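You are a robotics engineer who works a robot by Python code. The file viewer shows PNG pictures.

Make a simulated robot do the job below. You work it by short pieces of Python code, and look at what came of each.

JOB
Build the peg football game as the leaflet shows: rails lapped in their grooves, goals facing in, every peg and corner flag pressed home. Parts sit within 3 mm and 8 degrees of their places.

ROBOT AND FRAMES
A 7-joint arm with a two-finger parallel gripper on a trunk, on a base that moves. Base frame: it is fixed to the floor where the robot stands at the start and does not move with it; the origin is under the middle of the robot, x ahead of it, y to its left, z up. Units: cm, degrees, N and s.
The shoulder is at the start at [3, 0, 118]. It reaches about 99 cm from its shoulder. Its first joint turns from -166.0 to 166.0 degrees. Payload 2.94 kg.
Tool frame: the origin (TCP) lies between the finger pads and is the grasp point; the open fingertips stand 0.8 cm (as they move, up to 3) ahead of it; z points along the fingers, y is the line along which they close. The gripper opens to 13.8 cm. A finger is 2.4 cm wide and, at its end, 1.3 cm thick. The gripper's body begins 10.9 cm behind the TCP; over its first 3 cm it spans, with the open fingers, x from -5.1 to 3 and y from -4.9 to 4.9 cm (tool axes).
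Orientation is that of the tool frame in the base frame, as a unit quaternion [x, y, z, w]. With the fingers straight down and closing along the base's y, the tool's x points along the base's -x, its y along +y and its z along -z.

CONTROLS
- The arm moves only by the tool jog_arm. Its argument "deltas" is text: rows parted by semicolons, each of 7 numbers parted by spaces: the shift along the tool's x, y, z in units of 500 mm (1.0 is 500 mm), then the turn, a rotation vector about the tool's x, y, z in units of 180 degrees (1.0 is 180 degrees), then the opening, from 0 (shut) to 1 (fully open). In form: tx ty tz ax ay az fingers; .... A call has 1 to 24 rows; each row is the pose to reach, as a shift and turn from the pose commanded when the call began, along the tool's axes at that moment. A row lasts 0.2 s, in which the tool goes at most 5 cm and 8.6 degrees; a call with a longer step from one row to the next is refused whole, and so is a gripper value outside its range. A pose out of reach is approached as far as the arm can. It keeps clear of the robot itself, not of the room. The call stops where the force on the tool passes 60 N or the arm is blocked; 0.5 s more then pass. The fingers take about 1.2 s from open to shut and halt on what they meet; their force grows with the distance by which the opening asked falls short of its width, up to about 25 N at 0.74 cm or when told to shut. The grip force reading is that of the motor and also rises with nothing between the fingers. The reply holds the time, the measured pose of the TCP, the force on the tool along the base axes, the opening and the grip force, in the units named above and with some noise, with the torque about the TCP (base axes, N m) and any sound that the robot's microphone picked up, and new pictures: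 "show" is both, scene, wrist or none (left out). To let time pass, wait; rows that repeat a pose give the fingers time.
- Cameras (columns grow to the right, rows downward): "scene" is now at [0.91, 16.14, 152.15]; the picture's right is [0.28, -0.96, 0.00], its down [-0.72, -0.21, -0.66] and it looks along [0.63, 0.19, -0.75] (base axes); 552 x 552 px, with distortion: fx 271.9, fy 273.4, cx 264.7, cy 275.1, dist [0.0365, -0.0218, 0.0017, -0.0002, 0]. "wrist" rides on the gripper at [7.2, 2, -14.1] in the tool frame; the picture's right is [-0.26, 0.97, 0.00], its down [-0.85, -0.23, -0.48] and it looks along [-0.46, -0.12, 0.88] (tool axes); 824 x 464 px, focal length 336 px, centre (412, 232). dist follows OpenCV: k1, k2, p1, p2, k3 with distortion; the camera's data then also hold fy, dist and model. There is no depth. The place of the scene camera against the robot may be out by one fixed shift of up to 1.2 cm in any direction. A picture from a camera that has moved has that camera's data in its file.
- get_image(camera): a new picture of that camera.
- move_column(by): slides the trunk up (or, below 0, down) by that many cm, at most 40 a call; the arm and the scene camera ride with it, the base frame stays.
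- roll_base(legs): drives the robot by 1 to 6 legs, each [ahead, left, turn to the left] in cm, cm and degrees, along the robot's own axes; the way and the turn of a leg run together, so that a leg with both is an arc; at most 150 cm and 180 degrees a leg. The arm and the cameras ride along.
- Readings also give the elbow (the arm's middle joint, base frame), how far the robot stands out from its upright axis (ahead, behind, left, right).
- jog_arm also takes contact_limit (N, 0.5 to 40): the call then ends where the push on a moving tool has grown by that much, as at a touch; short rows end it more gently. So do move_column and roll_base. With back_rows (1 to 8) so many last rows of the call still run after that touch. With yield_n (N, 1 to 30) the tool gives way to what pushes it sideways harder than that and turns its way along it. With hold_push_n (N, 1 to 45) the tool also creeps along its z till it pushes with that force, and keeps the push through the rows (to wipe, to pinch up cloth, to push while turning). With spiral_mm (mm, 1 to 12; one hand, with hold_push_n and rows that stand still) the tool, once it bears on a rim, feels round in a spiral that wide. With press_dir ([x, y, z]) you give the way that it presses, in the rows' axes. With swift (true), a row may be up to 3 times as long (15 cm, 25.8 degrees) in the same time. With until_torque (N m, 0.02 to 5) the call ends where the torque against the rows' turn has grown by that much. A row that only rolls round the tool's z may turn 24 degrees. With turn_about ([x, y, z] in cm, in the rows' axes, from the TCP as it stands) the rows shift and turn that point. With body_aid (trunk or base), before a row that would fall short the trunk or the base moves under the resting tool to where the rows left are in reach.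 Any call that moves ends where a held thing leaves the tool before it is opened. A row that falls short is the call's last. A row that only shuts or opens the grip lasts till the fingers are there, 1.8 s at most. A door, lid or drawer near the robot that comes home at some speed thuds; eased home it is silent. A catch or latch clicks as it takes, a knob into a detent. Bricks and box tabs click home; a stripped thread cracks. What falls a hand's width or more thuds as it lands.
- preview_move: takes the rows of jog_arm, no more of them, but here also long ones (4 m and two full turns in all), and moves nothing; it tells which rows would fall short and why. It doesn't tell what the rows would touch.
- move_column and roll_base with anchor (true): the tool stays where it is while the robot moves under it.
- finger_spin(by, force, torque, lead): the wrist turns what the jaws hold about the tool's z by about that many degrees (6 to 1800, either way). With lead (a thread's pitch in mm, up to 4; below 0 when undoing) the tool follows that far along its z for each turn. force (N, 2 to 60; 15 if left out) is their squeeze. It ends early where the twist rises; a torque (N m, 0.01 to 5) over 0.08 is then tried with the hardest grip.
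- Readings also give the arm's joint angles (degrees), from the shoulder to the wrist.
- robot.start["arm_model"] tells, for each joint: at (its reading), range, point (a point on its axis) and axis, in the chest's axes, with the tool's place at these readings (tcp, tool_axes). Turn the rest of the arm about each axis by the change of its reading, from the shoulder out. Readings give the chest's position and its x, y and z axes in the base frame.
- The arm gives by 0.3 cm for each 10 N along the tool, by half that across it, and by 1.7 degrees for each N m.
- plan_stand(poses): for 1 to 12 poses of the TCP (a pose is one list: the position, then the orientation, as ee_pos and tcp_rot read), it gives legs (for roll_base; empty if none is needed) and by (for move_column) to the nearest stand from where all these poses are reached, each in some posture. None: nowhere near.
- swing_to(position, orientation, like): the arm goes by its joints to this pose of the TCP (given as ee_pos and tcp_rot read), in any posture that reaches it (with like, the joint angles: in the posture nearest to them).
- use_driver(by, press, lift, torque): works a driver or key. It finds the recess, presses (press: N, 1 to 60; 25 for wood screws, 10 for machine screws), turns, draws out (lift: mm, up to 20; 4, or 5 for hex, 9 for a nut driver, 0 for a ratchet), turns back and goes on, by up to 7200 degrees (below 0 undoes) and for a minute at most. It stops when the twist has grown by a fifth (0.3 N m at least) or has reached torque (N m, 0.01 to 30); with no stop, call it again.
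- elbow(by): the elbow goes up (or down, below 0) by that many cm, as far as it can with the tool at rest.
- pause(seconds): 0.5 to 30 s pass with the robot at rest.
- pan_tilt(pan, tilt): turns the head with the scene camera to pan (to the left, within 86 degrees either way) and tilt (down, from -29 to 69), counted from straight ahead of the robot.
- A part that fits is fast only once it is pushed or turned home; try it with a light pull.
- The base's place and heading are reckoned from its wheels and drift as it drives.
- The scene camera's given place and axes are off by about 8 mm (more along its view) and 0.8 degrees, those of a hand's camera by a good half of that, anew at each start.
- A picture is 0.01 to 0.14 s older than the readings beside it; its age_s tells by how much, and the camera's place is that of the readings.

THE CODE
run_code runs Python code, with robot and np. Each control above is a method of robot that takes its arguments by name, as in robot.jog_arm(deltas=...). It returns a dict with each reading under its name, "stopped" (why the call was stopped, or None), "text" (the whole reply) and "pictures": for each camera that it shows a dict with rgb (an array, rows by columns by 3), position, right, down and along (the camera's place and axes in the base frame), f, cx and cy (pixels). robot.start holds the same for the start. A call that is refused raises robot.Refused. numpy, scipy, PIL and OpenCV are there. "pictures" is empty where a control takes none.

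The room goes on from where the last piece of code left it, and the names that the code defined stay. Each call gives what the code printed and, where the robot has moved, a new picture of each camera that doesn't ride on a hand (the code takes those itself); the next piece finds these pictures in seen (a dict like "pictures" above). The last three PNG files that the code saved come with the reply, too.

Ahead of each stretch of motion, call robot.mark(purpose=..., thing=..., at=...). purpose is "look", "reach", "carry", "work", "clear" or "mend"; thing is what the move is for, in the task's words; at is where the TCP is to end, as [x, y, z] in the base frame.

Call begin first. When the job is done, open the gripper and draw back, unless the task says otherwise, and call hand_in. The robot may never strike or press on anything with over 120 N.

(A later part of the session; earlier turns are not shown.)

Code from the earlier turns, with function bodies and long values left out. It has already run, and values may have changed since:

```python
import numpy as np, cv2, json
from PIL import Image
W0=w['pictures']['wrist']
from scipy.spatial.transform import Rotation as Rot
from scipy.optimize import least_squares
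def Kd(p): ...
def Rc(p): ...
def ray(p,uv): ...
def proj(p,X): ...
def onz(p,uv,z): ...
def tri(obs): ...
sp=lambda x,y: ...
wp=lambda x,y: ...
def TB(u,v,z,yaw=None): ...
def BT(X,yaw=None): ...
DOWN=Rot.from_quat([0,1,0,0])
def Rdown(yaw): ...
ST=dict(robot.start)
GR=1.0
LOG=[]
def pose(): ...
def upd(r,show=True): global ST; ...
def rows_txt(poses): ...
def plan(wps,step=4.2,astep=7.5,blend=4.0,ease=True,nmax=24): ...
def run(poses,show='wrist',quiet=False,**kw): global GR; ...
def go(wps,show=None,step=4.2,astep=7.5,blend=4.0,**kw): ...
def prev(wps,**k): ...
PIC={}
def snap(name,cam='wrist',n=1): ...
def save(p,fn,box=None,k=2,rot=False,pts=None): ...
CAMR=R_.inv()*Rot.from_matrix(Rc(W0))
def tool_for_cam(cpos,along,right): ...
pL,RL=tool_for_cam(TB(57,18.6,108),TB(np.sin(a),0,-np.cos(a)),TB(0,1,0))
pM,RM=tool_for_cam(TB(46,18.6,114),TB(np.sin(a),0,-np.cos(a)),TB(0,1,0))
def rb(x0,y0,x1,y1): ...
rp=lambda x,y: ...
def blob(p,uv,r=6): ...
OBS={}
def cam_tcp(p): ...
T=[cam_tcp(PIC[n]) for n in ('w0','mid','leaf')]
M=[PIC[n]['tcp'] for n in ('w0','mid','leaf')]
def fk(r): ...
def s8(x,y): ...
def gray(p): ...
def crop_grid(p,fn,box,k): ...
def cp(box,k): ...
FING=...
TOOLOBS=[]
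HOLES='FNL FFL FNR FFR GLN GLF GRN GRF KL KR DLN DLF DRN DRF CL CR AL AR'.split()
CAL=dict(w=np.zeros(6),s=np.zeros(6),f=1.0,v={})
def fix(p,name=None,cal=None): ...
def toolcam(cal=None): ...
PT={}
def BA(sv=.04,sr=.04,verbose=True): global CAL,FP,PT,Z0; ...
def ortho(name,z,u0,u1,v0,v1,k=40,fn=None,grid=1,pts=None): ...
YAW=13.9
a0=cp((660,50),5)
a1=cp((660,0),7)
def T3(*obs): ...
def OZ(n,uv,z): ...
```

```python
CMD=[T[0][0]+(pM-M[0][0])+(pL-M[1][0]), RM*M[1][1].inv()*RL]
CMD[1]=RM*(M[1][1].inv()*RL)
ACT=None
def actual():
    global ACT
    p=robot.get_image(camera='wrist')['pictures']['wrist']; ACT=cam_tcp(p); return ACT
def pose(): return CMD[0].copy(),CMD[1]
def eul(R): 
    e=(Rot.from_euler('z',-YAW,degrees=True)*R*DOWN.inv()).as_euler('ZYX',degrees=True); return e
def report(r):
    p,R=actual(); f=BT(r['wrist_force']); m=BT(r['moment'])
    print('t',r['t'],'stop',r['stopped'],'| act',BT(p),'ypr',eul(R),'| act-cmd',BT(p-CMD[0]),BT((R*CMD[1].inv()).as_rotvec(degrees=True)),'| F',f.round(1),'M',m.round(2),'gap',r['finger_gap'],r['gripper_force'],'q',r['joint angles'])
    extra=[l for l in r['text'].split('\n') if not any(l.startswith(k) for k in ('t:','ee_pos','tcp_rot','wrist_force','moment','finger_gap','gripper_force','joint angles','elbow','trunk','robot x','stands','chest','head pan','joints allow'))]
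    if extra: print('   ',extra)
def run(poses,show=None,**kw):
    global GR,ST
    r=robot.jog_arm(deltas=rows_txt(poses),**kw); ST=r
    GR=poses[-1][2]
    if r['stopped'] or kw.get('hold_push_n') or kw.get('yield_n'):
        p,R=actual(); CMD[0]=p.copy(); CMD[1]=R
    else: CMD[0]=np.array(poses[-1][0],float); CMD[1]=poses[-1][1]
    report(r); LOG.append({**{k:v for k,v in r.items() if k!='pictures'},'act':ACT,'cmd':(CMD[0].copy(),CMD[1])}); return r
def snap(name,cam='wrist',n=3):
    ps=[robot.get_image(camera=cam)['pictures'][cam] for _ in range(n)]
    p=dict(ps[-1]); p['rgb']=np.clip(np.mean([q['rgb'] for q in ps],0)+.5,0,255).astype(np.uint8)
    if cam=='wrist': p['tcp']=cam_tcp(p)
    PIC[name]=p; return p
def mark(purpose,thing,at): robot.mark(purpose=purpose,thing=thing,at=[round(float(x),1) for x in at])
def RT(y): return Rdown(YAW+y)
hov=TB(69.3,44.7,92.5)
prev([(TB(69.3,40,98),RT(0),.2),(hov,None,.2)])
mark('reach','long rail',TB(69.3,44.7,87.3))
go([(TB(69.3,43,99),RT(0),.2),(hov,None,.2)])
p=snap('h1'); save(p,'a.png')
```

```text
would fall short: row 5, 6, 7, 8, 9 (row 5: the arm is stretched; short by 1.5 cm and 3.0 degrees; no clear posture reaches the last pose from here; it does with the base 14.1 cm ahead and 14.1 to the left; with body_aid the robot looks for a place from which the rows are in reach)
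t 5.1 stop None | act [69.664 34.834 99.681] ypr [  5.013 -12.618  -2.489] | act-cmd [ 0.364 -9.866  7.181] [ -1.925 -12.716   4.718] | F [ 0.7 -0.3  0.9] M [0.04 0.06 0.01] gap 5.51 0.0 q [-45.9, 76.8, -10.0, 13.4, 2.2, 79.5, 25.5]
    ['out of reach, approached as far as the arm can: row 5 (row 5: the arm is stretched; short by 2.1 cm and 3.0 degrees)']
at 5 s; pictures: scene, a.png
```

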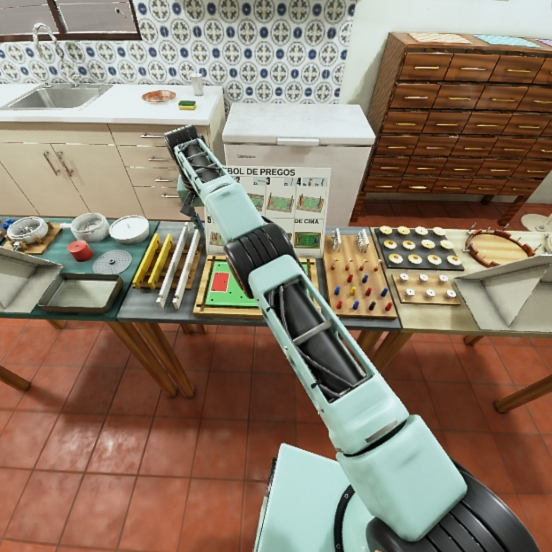

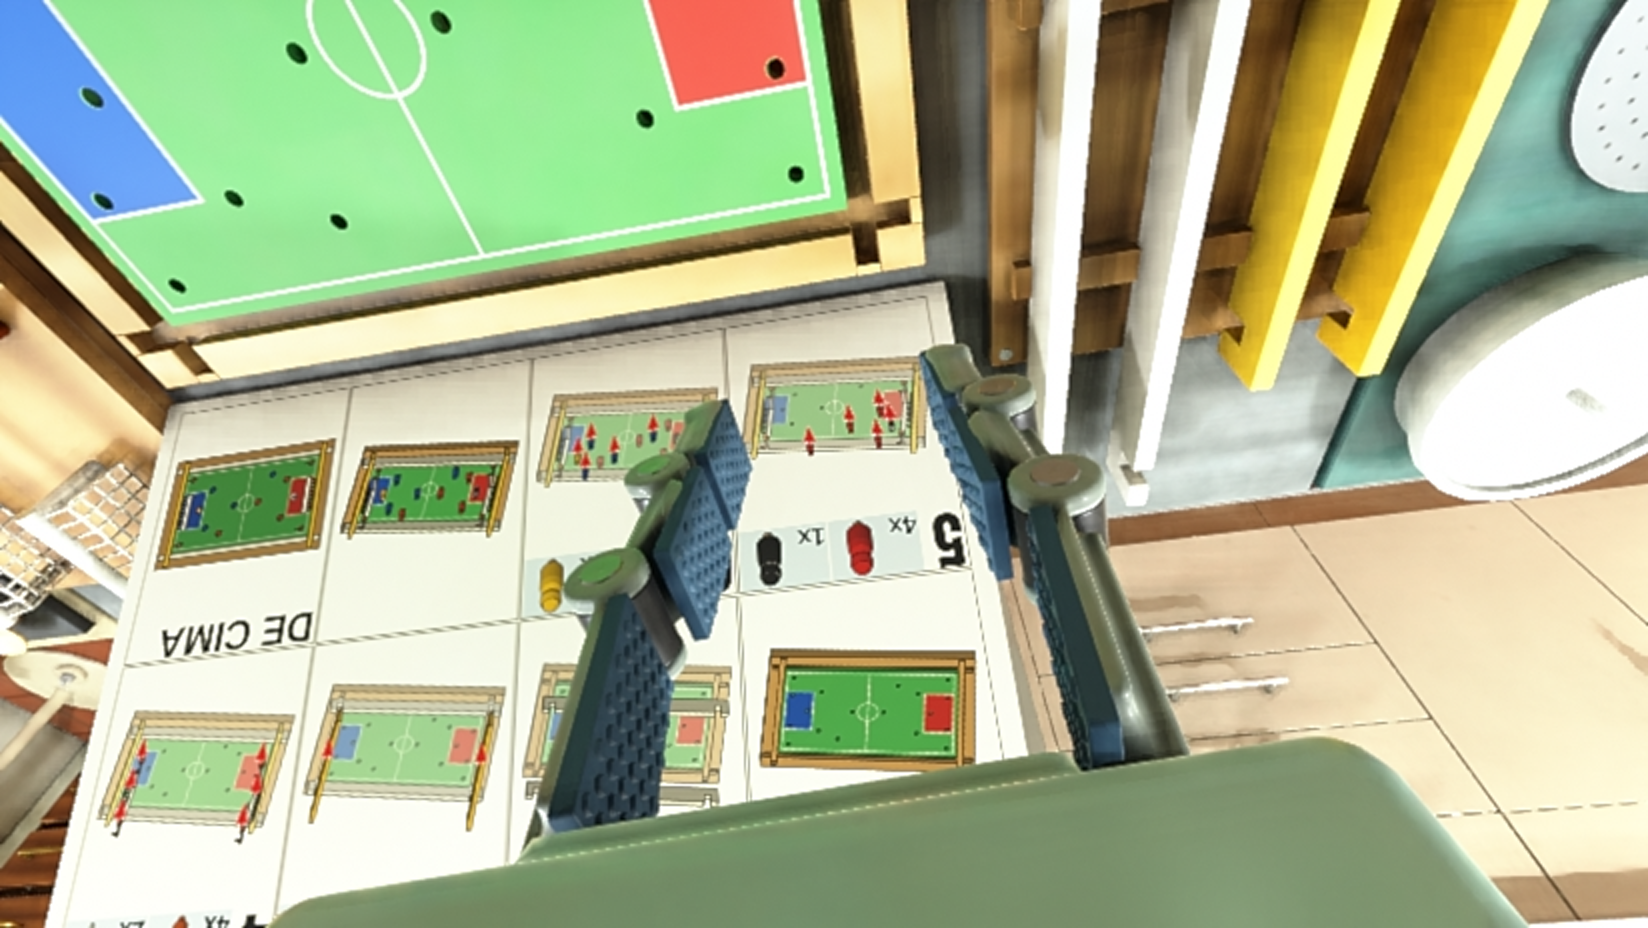

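```python
p,R=actual(); CMD[0]=p.copy(); CMD[1]=R; GR=ST['finger_gap']/13.8
def addholes(name,keys=None,r=None,skip=(),show=True,maxd=4):
    p=fix(PIC[name],name); out={}
    for k in keys or HOLES:
        if k in skip: continue
        Xc=(PT[k]-p['position'])@Rc(p)
        if Xc[2]<3: continue
        uv=proj(p,PT[k])[0]; ring=proj(p,[PT[k]+.33*np.array([np.cos(a),np.sin(a),0]) for a in np.linspace(0,6.28,24)])
        rad=np.linalg.norm(ring-uv,axis=1).max(); area=cv2.contourArea(ring.astype(np.float32))
        b=blob(PIC[name],uv,int(np.ceil(rad+3)))
        if b is None: continue
        if .7<b[1]/area<1.3 and np.linalg.norm(b[0]-uv)<maxd: OBS[(name,k)]=b[0]; out[k]=((b[0]-uv).round(1).tolist(),round(b[1]/area,2))
    if show: print(name,out)
addholes('h1')
BA()
for k in HOLES: print(k,BT(PT[k]),end='; ')
ortho('mid',Z0-1,46,92,-24,2,28,'a.png'); ortho('s0',Z0-1,46,92,-24,2,28,'b.png')
save(PIC['mid'],'c.png',box=(0,0,280,330),k=4,rot=True)
```

```text
h1 {}
wrist [ 0.492 -0.263 -0.621 -0.177  0.338 -0.589] +- [0.05  0.041 0.147 0.161 0.123 0.096] f 0.9983
scene [-0.231  0.103  0.436 -0.248  0.095  0.081] Z0 83.882 0.26 fing [ 1.14   0.739 -2.519] cost 20.4 197
leaf 15 rms 0.04 worst L10 [-0.06 -0.09] [-0.016  0.029 -0.014  0.008  0.014  0.011]
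mid 31 rms 0.05 worst FFR [ 0.144 -0.017] [-0.001 -0.029 -0.01   0.004 -0.013 -0.019]
sceneL 15 rms 0.13 worst AR [ 0.267 -0.109] 
w0 13 rms 0.08 worst FFR [-0.188  0.088] [ 0.018 -0.     0.024 -0.019  0.004  0.025]
fing 8 rms 1.03 worst 4 [ 0.637 -1.994] 
FNL [53.475 34.162 83.882]; FFL [68.1   34.223 83.882]; FNR [53.474  5.695 83.882]; FFR [68.035  5.688 83.882]; GLN [57.334 34.182 83.882]; GLF [64.207 34.253 83.882]; GRN [57.31   5.687 83.882]; GRF [64.204  5.685 83.882]; KL [60.78  31.266 83.882]; KR [60.752  8.614 83.882]; DLN [56.514 28.819 83.882]; DLF [65.011 28.826 83.882]; DRN [56.497 11.035 83.882]; DRF [65.005 11.041 83.882]; CL [60.758 22.752 83.882]; CR [60.755 17.094 83.882]; AL [54.888 25.171 83.882]; AR [66.619 14.674 83.882];
at 5 s; pictures: a.png, b.png, c.png
```

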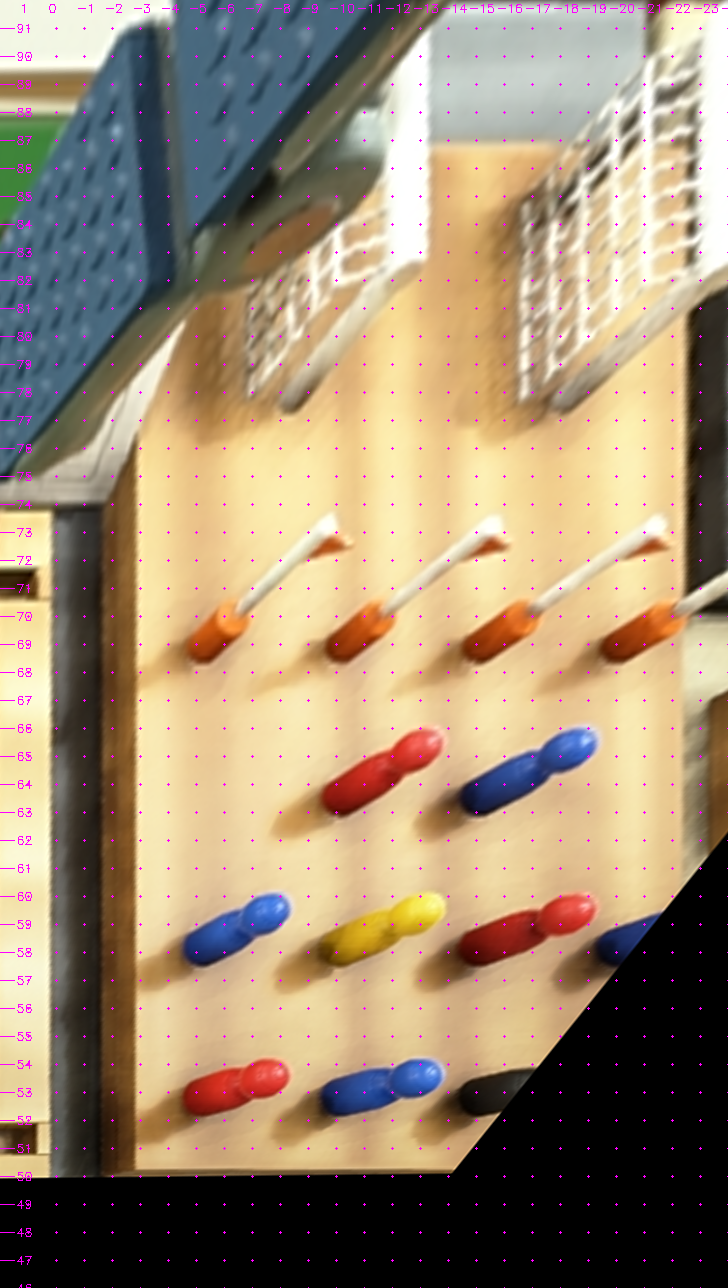

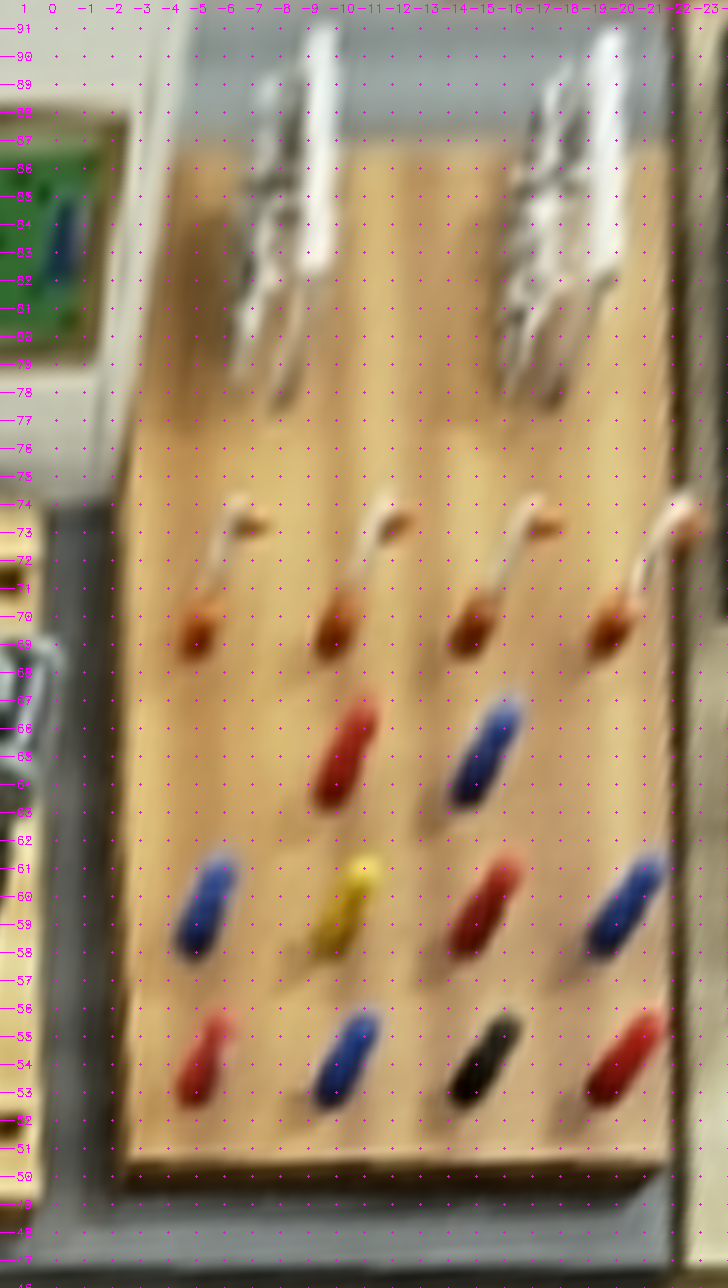

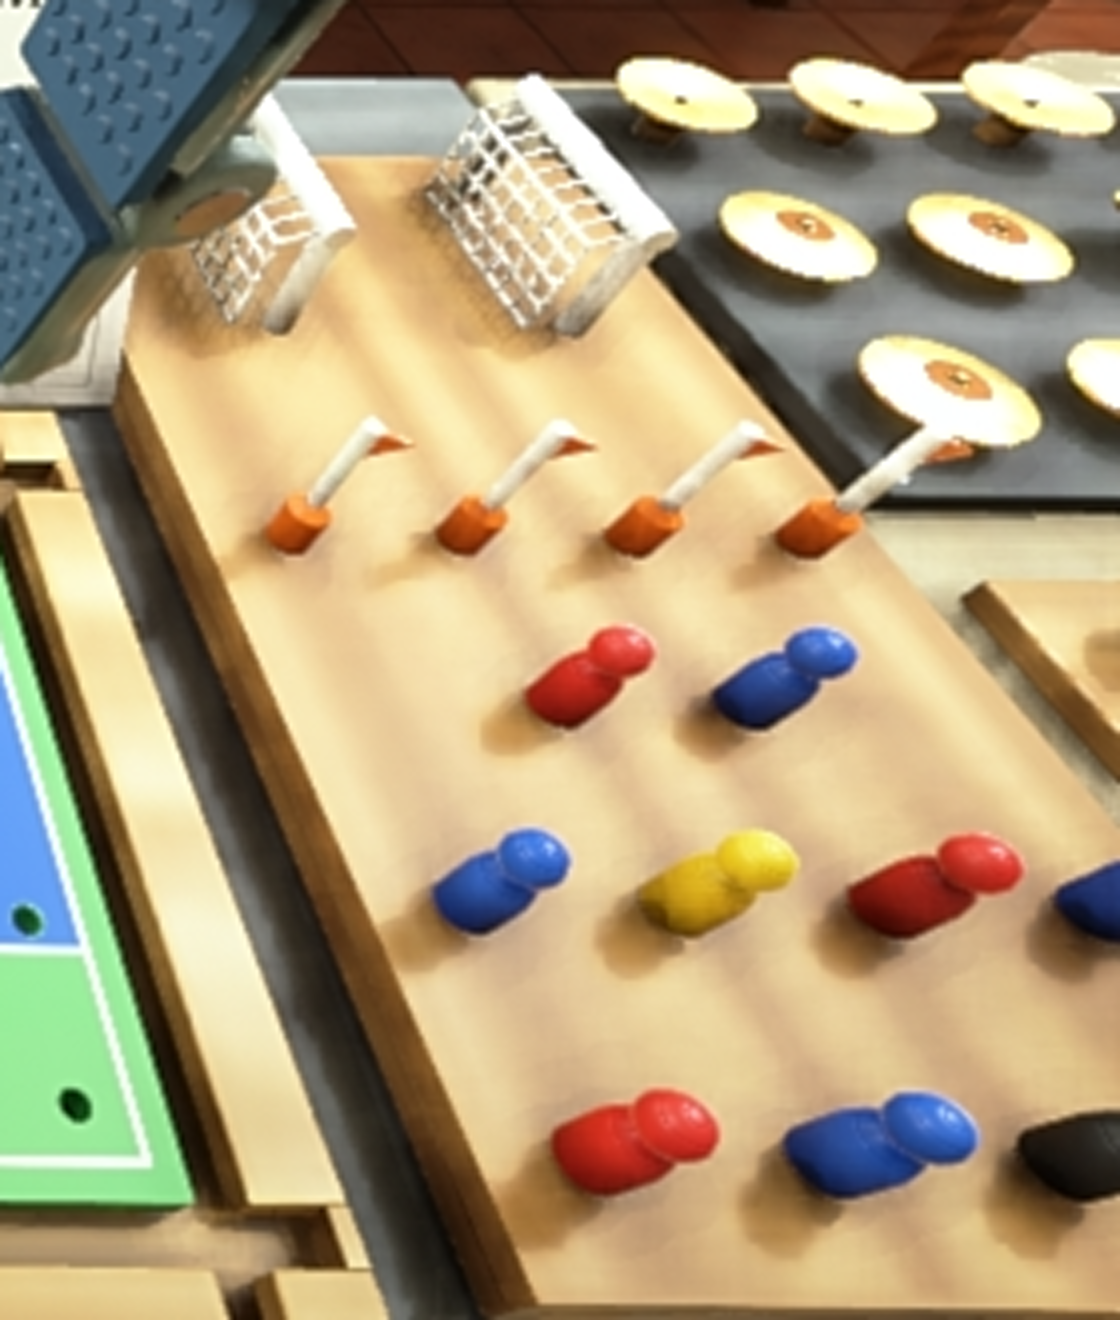

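```python
p=fix(PIC['h1'],'h1'); print(PIC['h1']['age_s'],ST['chest position'],ST['robot x, y, heading'],ST['stands out'])
for k,v in dict(CL=(441,22),CR=(297,53),KR=(92,97),GRF=(103,201),DRF=(234,198),AR=(339,221),FFR=(177,285),DLF=(645,118),FFL=(796,174),GLF=(776,68)).items():
    print(k,proj(p,PT[k])[0],wp(*v),blob(PIC['h1'],wp(*v),8))
def PZ(u,v,z,y): return [float(x) for x in (*TB(u,v,z),*RT(y).as_quat())]
print(robot.plan_stand(poses=[PZ(69.3,59.1,87.3,0),PZ(69.3,59.1,93,0),PZ(80.7,-17.4,89,0),PZ(80.7,-17.4,95,0),PZ(51.2,20,87.5,90),PZ(70.4,20,87.5,90),PZ(52.6,-5,87,0)])['text'])
print(BT(onz(fix(W0,'w0'),[wp(1300,128),wp(900,355),wp(700,455)],81.6)))
```

```text
0.114 [0.07, -0.07, 117.93] [-0.23, 0.49, 0.3] [62.4, 28.3, 55.8, 28.3]
CL [223.904  13.992] (220.25, 10.75) (array([220.029,  10.718]), np.float64(82.76250658241179))
CR [151.888  29.402] (148.25, 26.25) (array([147.911,  26.255]), np.float64(77.80174291938997))
KR [49.975 51.224] (45.75, 48.25) (array([45.865, 48.433]), np.float64(71.0830527497194))
GRF [ 55.271 103.066] (51.25, 100.25) (array([ 51.294, 100.373]), np.float64(51.77303844128488))
DRF [120.202 101.441] (116.75, 98.75) (array([116.55 ,  98.808]), np.float64(52.0815544608648))
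AR [172.45  112.834] (169.25, 110.25) (array([168.997, 110.396]), np.float64(48.13269384492406))
FFR [ 91.73  144.816] (88.25, 142.25) (array([ 88.178, 142.446]), np.float64(38.449735449735456))
DLF [325.581  61.905] (322.25, 58.75) (array([322.141,  58.947]), np.float64(62.802413273001505))
FFL [401.151  89.883] (397.75, 86.75) (array([397.529,  86.638]), np.float64(52.280446385249874))
GLF [391.775  36.939] (387.75, 33.75) (array([387.422,  33.972]), np.float64(70.80494905385736))
legs: [[22.5, 22.5, 0.0]]
by: -20.0
[[46.603 42.302 81.6  ]
 [47.979 17.379 81.6  ]
 [47.959  2.054 81.6  ]]
at 5 s; pictures: scene
```

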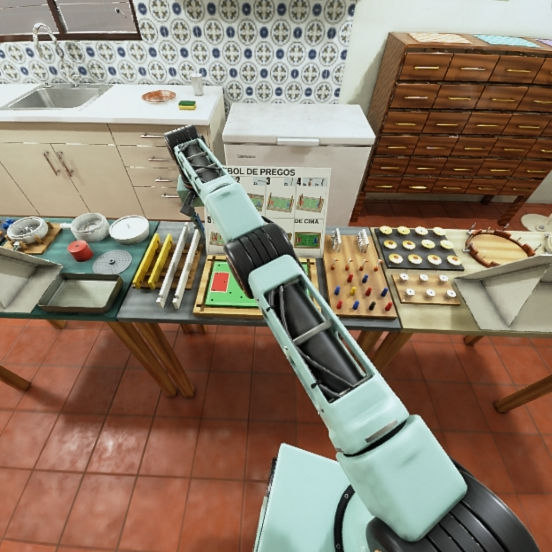

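```python
for k,v in dict(CL=(441,22),CR=(297,53),KR=(92,97),GRF=(103,201),DRF=(234,198),AR=(339,221),FFR=(177,285),DLF=(645,118),FFL=(796,174),GLF=(776,68)).items():
    OBS[('h1',k)]=blob(PIC['h1'],wp(*v),8)[0]
BA(); print(); BA(sv=.1,sr=.1)
for k in HOLES: print(k,BT(PT[k]),end='; ')
print(); print(fk(ST)[0],ST['ee_pos'],ACT[0],(fk(ST)[1].inv()*ACT[1]).as_rotvec(degrees=True))
```

```text
wrist [ 0.462 -0.249 -0.788 -0.052  0.273 -0.625] +- [0.046 0.031 0.135 0.141 0.085 0.077] f 0.9986
scene [ 0.076  0.366  0.226 -0.313  0.204  0.066] Z0 84.312 0.138 fing [ 1.139  0.606 -2.666] cost 23.1 223
h1 10 rms 0.03 worst FFR [-0.013  0.07 ] [ 0.024  0.009  0.017 -0.015  0.003 -0.01 ]
leaf 15 rms 0.04 worst L9 [0.097 0.049] [-0.022  0.031 -0.022  0.013  0.016  0.008]
mid 31 rms 0.06 worst FFR [ 0.143 -0.083] [-0.045 -0.031 -0.011  0.024 -0.007 -0.01 ]
sceneL 15 rms 0.13 worst DRN [-0.242 -0.16 ] 
w0 13 rms 0.09 worst FNL [0.04 0.19] [ 0.042 -0.009  0.015 -0.031 -0.003  0.027]
fing 8 rms 0.99 worst 4 [ 0.516 -1.929] 

wrist [ 0.441 -0.266 -0.622  0.044  0.295 -0.71 ] +- [0.055 0.047 0.146 0.193 0.137 0.104] f 0.9988
scene [ 0.097  0.317  0.136 -0.34   0.185 -0.007] Z0 84.12 0.213 fing [ 1.138  0.776 -2.485] cost 18.3 223
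h1 10 rms 0.03 worst KR [ 0.037 -0.062] [ 0.016  0.026  0.02  -0.018  0.012 -0.004]
leaf 15 rms 0.03 worst L10 [-0.056 -0.084] [-0.059  0.046 -0.073  0.042  0.028  0.015]
mid 31 rms 0.04 worst FFR [ 0.131 -0.073] [-0.039 -0.044  0.004  0.014 -0.001 -0.023]
sceneL 15 rms 0.13 worst DRN [-0.245 -0.162] 
w0 13 rms 0.06 worst FNR [ 0.02  -0.117] [ 0.086 -0.031  0.044 -0.082 -0.016  0.064]
fing 8 rms 0.92 worst 4 [ 0.749 -1.634] 
FNL [53.282 33.982 84.12 ]; FFL [67.694 34.    84.12 ]; FNR [53.323  5.747 84.12 ]; FFR [67.727  5.782 84.12 ]; GLN [57.094 33.988 84.12 ]; GLF [63.895 33.99  84.12 ]; GRN [57.123  5.748 84.12 ]; GRF [63.937  5.763 84.12 ]; KL [60.506 31.101 84.12 ]; KR [60.53   8.657 84.12 ]; DLN [56.293 28.681 84.12 ]; DLF [64.698 28.692 84.12 ]; DRN [56.309 11.054 84.12 ]; DRF [64.726 11.079 84.12 ]; CL [60.507 22.675 84.12 ]; CR [60.513 17.069 84.12 ]; AL [54.693 25.071 84.12 ]; AR [66.321 14.682 84.12 ]; 
[59.379 50.664 99.73 ] [59.26, 50.8, 99.58] [59.256 50.549 99.681] [0.132 0.064 0.133]
at 5 s; pictures: none, as the robot has not moved
```

```python
mark('reach','long rail',TB(69.0,44.5,87.5))
r=robot.roll_base(legs=[[15.3,14.5,13.9]],anchor=True); ST=r
print(r['text'])
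p,R=actual(); CMD[0]=p.copy(); CMD[1]=R; report(r)
p=snap('h2'); save(p,'a.png')
```

```text
t: 9.8
ee_pos: [59.5, 50.59, 99.66]
tcp_rot: [-0.166, 0.98, -0.001, 0.114]
wrist_force: [0.5, -0.8, 0.3]
moment: [0.02, 0.01, -0.02]
finger_gap: 5.51
gripper_force: 0.0
joint angles: [-40.3, 31.5, -16.4, 101.9, 2.6, 36.5, 20.1]
elbow: [29.63, 33.77, 147.06]
trunk travel left (down, up): [-40.1, 5.3]
robot x, y, heading: [13.2, 16.15, 14.2]
stands out: [55.3, 28.3, 28.3, 28.3]
chest position: [13.55, 16.27, 117.99]
chest axes: [[0.9701, 0.2428, 0.0], [-0.2428, 0.9701, 0.0001], [0.0, -0.0001, 1.0]]
head pan, tilt: [16.5, 48.8]
t 9.8 stop None | act [69.89  34.88  99.683] ypr [  5.438 -12.891  -2.347] | act-cmd [0. 0. 0.] [0. 0. 0.] | F [ 0.3 -0.9  0.3] M [ 0.02  0.   -0.02] gap 5.51 0.0 q [-40.3, 31.5, -16.4, 101.9, 2.6, 36.5, 20.1]
at 10 s; pictures: scene, a.png
```

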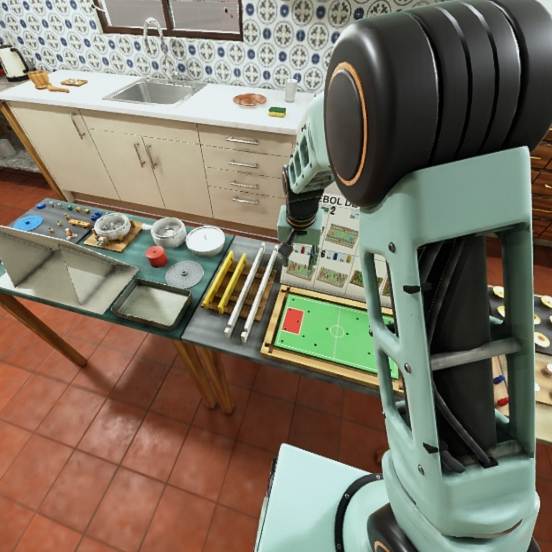

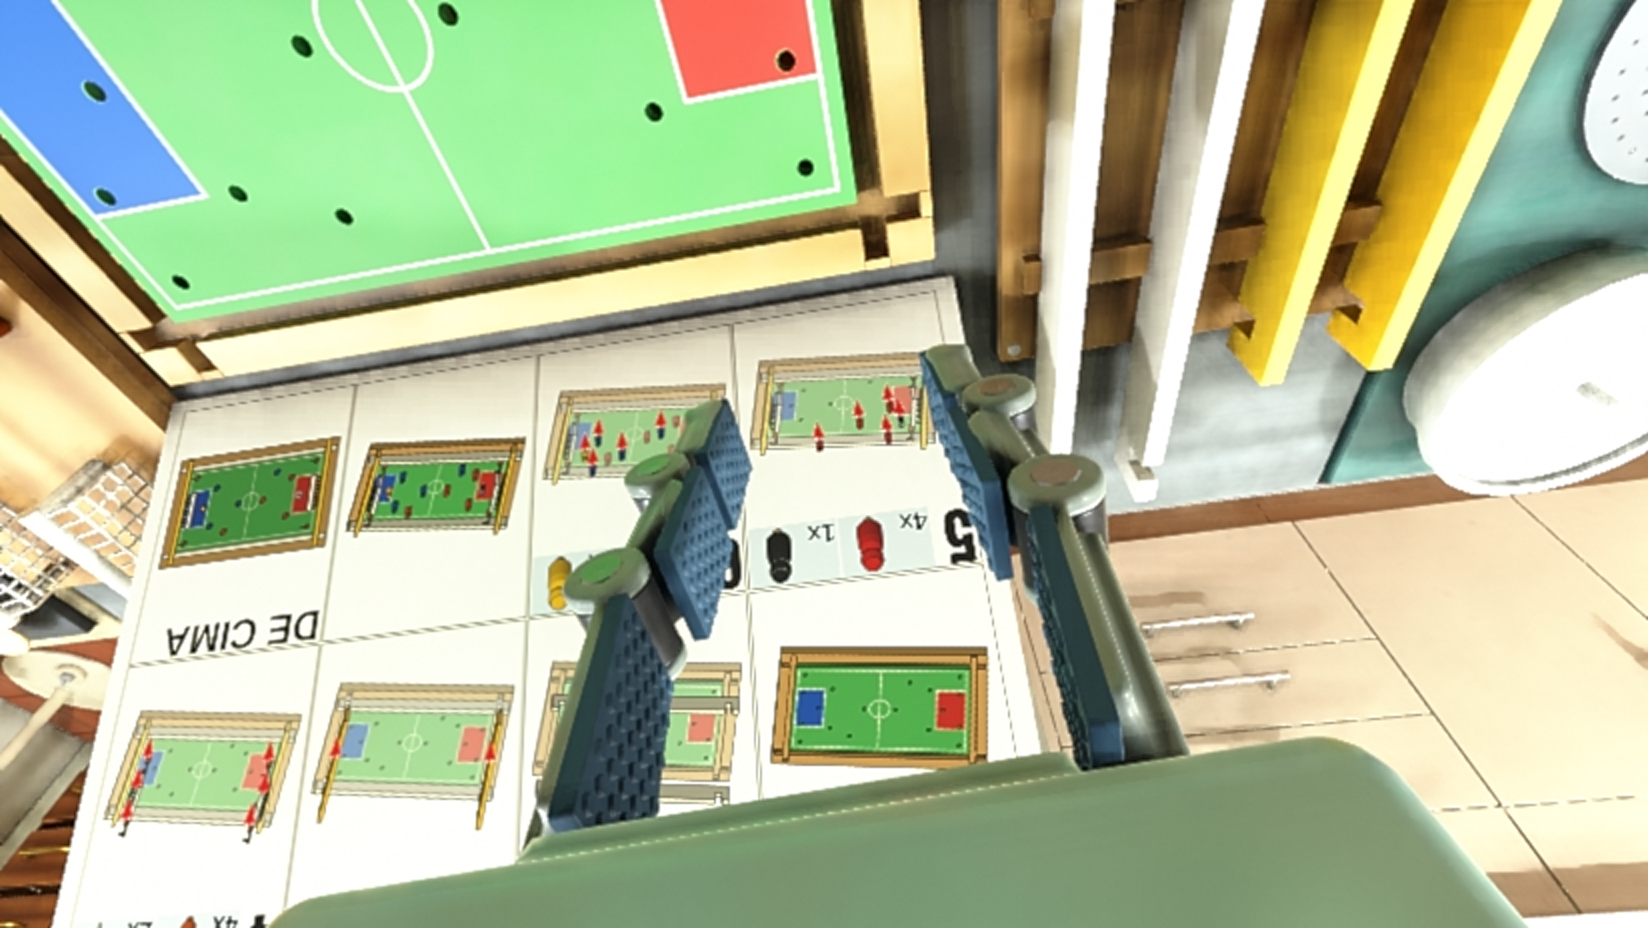

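```python
OLD={'w0','mid','leaf','h1','s0','sceneL'}; CAL['o']=np.zeros(3)
def fix(p,name=None,cal=None):
    cal=cal or CAL; q=dict(p); R=Rot.from_matrix(Rc(p))
    if 'dist' in p:
        c=cal['s']; pos=p['position']+R.apply(c[:3]); R=R*Rot.from_rotvec(c[3:],degrees=True)
    else:
        c=cal['w']; pos=p['position']+(R*CAMR.inv()).apply(c[:3]); R=R*Rot.from_rotvec(c[3:],degrees=True); q['f']=p['f']*cal['f']
        q['cx']=p['cx']-.5; q['cy']=p['cy']-.5
        if name in cal['v']:
            d=cal['v'][name]; pos=pos+d[:3]; R=R*Rot.from_rotvec(d[3:],degrees=True)
    if name in OLD:
        o=cal['o']; Rz=Rot.from_euler('z',o[2],degrees=True); c0=np.array([54,34,0.]); pos=Rz.apply(pos-c0)+c0+[o[0],o[1],0]; R=Rz*R
    M=R.as_matrix(); q.update(position=pos,right=M[:,0],down=M[:,1],along=M[:,2]); return q
SIG={}
def BA(sv=.06,sr=.06,verbose=True):
    global CAL,PT,Z0,FP
    names=sorted({k for _,k in OBS}); views=sorted({v for v,_ in OBS}); wv=[v for v in views if 'dist' not in PIC[v]]
    x0=list(CAL['w'])+list(CAL['s'])+[CAL['f'],Z0,*FP]+list(CAL['o']); NB=20
    for v in wv: x0+=list(CAL['v'].get(v,np.zeros(6)))
    idx={}
    for k in names:
        if k not in PT: PT[k]=tri([(fix(PIC[v],v),OBS[(v,k)]) for v in views if (v,k) in OBS])[0]
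        idx[k]=len(x0); x0+=list(PT[k][:2] if k in HOLES else PT[k])
    def unpack(x):
        cal=dict(w=x[:6],s=x[6:12],f=x[12],o=x[17:20],v={v:x[NB+6*i:NB+6+6*i] for i,v in enumerate(wv)})
        return cal,{k:(np.r_[x[idx[k]:idx[k]+2],x[13]] if k in HOLES else x[idx[k]:idx[k]+3]) for k in names}
    KS={v:[k for k in names if (v,k) in OBS] for v in views}
    def res(x,det=False):
        cal,P=unpack(x); out=[]; D={}
        for v in views:
            ks=KS[v]
            e=proj(fix(PIC[v],v,cal),[P[k] for k in ks])-np.array([OBS[(v,k)] for k in ks]); D[v]=dict(zip(ks,e)); out+=list((e/np.array([(.2 if v in wv else .3) if (k in HOLES or k[0]=='L') else .6 for k in ks])[:,None]).ravel())
        tc=toolcam(cal)
        e=proj(tc,[(sx*x[14],sy*6.9,x[15+j]) for sx,sy,j,_ in FING])-np.array([f[3] for f in FING]); D['fing']=dict(enumerate(e)); out+=list(e.ravel()/1.5)
        for X,uv,sg in TOOLOBS: out+=list((proj(tc,X)[0]-uv)/sg)
        out+=list(x[:3]/.4)+list(x[3:6]/.45)+list(x[6:9]/1.)+list(x[9:12]/.8)+[(x[12]-1)/.002,(x[14]-1.2)/.1,(x[15]-.8)/.15]+list(x[17:20]/2)
        for v in wv: out+=list(cal['v'][v][:3]/sv)+list(cal['v'][v][3:]/sr)
        return D if det else np.array(out)
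    r=least_squares(res,np.array(x0),loss='soft_l1',f_scale=2.); x=r.x
    CAL,P=unpack(x); PT.update(P); Z0=x[13]; FP=x[14:17]
    sd=np.sqrt(np.diag(np.linalg.pinv(r.jac.T@r.jac)))
    print('wrist',CAL['w'],'+-',sd[:6],'f',round(CAL['f'],4)); print('old',CAL['o'],'Z0',round(Z0,3),round(sd[13],3),'fing',FP,'cost',round(r.cost,1),len(r.fun))
    if verbose:
        for v,d in res(x,True).items():
            e=np.array(list(d.values())); k=list(d)[np.abs(e).max(1).argmax()]; print(v,len(e),'rms',e.std().round(2),'worst',k,d[k].round(1),CAL['v'].get(v,''))
    board()
def board():
    global BC,BYAW
    d=sum(PT[a]-PT[b] for a,b in [('FNL','FNR'),('FFL','FFR'),('GLN','GRN'),('GLF','GRF'),('KL','KR'),('DLN','DRN'),('DLF','DRF')])
    BYAW=np.degrees(np.arctan2(d[1],d[0]))-90; BC=np.mean([PT[k] for k in HOLES],0)
    print('board centre',BT(BC),'yaw',round(BYAW,3),'flag span',np.linalg.norm(PT['FNL']-PT['FNR']).round(3),np.linalg.norm(PT['FNL']-PT['FFL']).round(3))
for k,v in dict(CL=(448,14),CR=(302,46),KR=(94,91),GRF=(106,196),DRF=(238,193),AR=(344,216),FFR=(181,282),DLF=(654,111),FFL=(806,167),GLF=(786,61)).items():
    b=blob(PIC['h2'],wp(*v),8 if k!='CL' else 6)
    if b and k!='CL': OBS[('h2',k)]=b[0]
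BA()
p,R=pose()
for tg in [(69.0,59,87.3,0),(69.0,59,93,0),(80.5,-17.4,89,0),(80.5,-17.4,96,0),(51.2,20,87.5,90),(52.6,-5,87,0)]:
    print(tg,end=' '); print(robot.preview_move(deltas=rows_txt([(TB(*tg[:3]),RT(tg[3]),.2)]))['text'])
```

```text
wrist [ 0.476 -0.249 -0.737 -0.051  0.288 -0.585] +- [0.053 0.038 0.138 0.135 0.088 0.1  ] f 0.9993
old [0.079 0.472 0.496] Z0 84.238 0.163 fing [ 1.143  0.682 -2.601] cost 16.6 250
h1 10 rms 0.02 worst KR [-0. -0.] [ 0.029  0.018  0.044 -0.02  -0.002 -0.012]
h2 9 rms 0.03 worst FFR [-0.1  0. ] [-0.    -0.     0.001 -0.006  0.     0.001]
leaf 15 rms 0.03 worst L9 [0.1 0. ] [-0.036  0.026 -0.045  0.026  0.017  0.003]
mid 31 rms 0.04 worst FFR [ 0.1 -0. ] [-0.042 -0.043 -0.011  0.028  0.003 -0.033]
sceneL 15 rms 0.13 worst DRN [-0.2 -0.1] 
w0 13 rms 0.06 worst GRF [-0.1 -0.1] [ 0.05  -0.005  0.009 -0.034 -0.004  0.054]
fing 8 rms 1.04 worst 4 [ 0.3 -2. ] 
board centre [60.682 20.343 84.238] yaw 14.353 flag span 28.214 14.412
(69.0, 59, 87.3, 0) every row is in reach
(69.0, 59, 93, 0) every row is in reach
(80.5, -17.4, 89, 0) every row is in reach
(80.5, -17.4, 96, 0) every row is in reach
(51.2, 20, 87.5, 90) every row is in reach
(52.6, -5, 87, 0) every row is in reach
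at 10 s; pictures: scene
```

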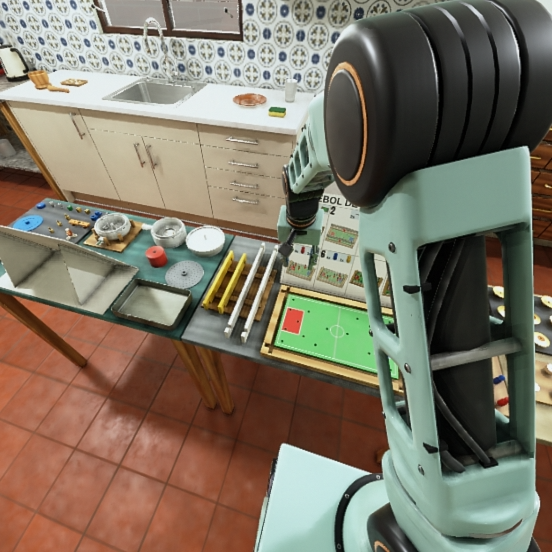

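```python
YAW=14.35; print(BT(BC))
RP={'W1ni':[('w0',a0(218,224)),('mid',a1(707,182))],'W1no':[('w0',a0(270,197)),('mid',a1(810,186))],'W1nb':[('w0',a0(95,207)),('mid',a1(478,118))],
 'W1ai':[('w0',a0(225,291)),('mid',a1(617,333))],'W1bi':[('w0',a0(232,340)),('mid',a1(548,440))],'W1bo':[('w0',a0(284,318)),('mid',a1(640,445))],
 'W2nb':[('w0',a0(335,95)),('mid',a1(893,125))],'W2bi':[('w0',a0(487,221)),('mid',a1(972,448))],'W2bo':[('w0',a0(542,200)),('mid',a1(1062,453))],
 'W2fi':[('w0',a0(540,1350)),('leaf',a1(155,1148))],'W2fo':[('w0',a0(580,1340)),('leaf',a1(215,1150))],'W2ci':[('w0',a0(533,1288)),('leaf',a1(285,1047))],
 'Y1ni':[('w0',a0(752,305)),('mid',a1(1085,838))],'Y1fi':[('w0',a0(737,1108)),('leaf',a1(912,852))],'Y1fo':[('w0',a0(780,1100)),('leaf',a1(985,855))]}
for k,o in RP.items(): print(k,*T3(*o))
ims=[ortho(n,86.4,48,90,42,62,30) for n in ('w0','h2')]
Image.fromarray(np.hstack(ims)).save('a.png')
```

```text
[60.839 19.866 84.238]
W1ni [50.881 44.012 86.217] [0.5, 0.6]
W1no [50.868 45.036 86.238] [0.2, 0.2]
W1nb [50.845 43.895 82.869] [0.2, 0.2]
W1ai [52.283 43.924 86.338] [0.4, 0.5]
W1bi [53.383 43.929 86.326] [0.7, 0.8]
W1bo [53.385 44.879 86.424] [0.5, 0.5]
W2nb [50.843 48.602 83.042] [0.3, 0.4]
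W2bi [53.431 48.85  86.197] [0.4, 0.5]
W2bo [53.421 49.698 86.381] [0.4, 0.4]
W2fi [87.793 48.734 86.479] [0.5, 0.5]
W2fo [87.836 49.72  86.498] [0.2, 0.2]
W2ci [85.123 48.641 86.478] [0.6, 0.6]
Y1ni [57.809 53.543 86.362] [0.3, 0.3]
Y1fi [81.004 53.745 86.274] [0.3, 0.4]
Y1fo [80.871 54.48  86.492] [0.2, 0.2]
at 10 s; pictures: a.png
```

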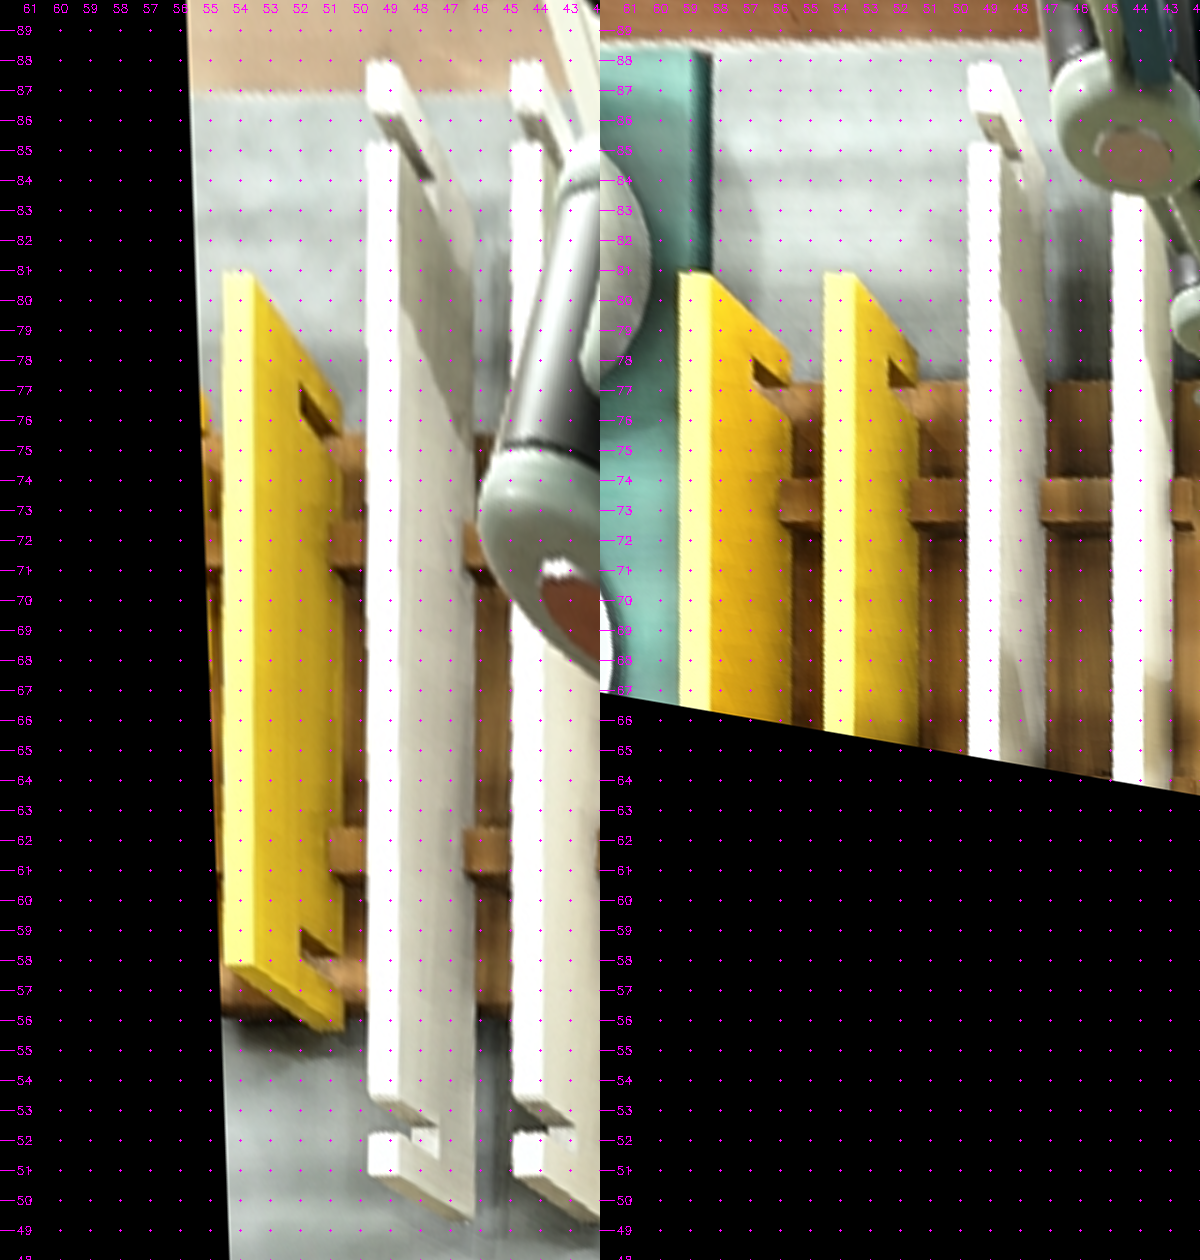

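```python
_go=go
def go(wps,step=4.2,astep=7.5,blend=4.0,**kw):
    ps=plan(wps,step,astep,blend); t=robot.preview_move(deltas=rows_txt(ps))['text']
    if 'every row is in reach' not in t: raise RuntimeError(t)
    return run(ps,**kw)
go([(TB(69.4,44.45,96),RT(0),.22),(TB(69.4,44.45,91.5),None,.18)])
p=snap('r1h'); save(p,'a.png'); save(p,'b.png',box=(330,150,510,330),k=6)
```

```text
t 11.5 stop None | act [69.481 44.489 91.397] ypr [ 0.004  0.122 -0.077] | act-cmd [ 0.081  0.039 -0.103] [-0.077  0.122  0.004] | F [-0.2  0.5 -0.2] M [ 0.   -0.02  0.03] gap 2.46 0.1 q [-39.9, 50.7, -10.3, 79.3, 10.2, 51.1, 26.6]
at 11 s; pictures: scene, a.png, b.png
```

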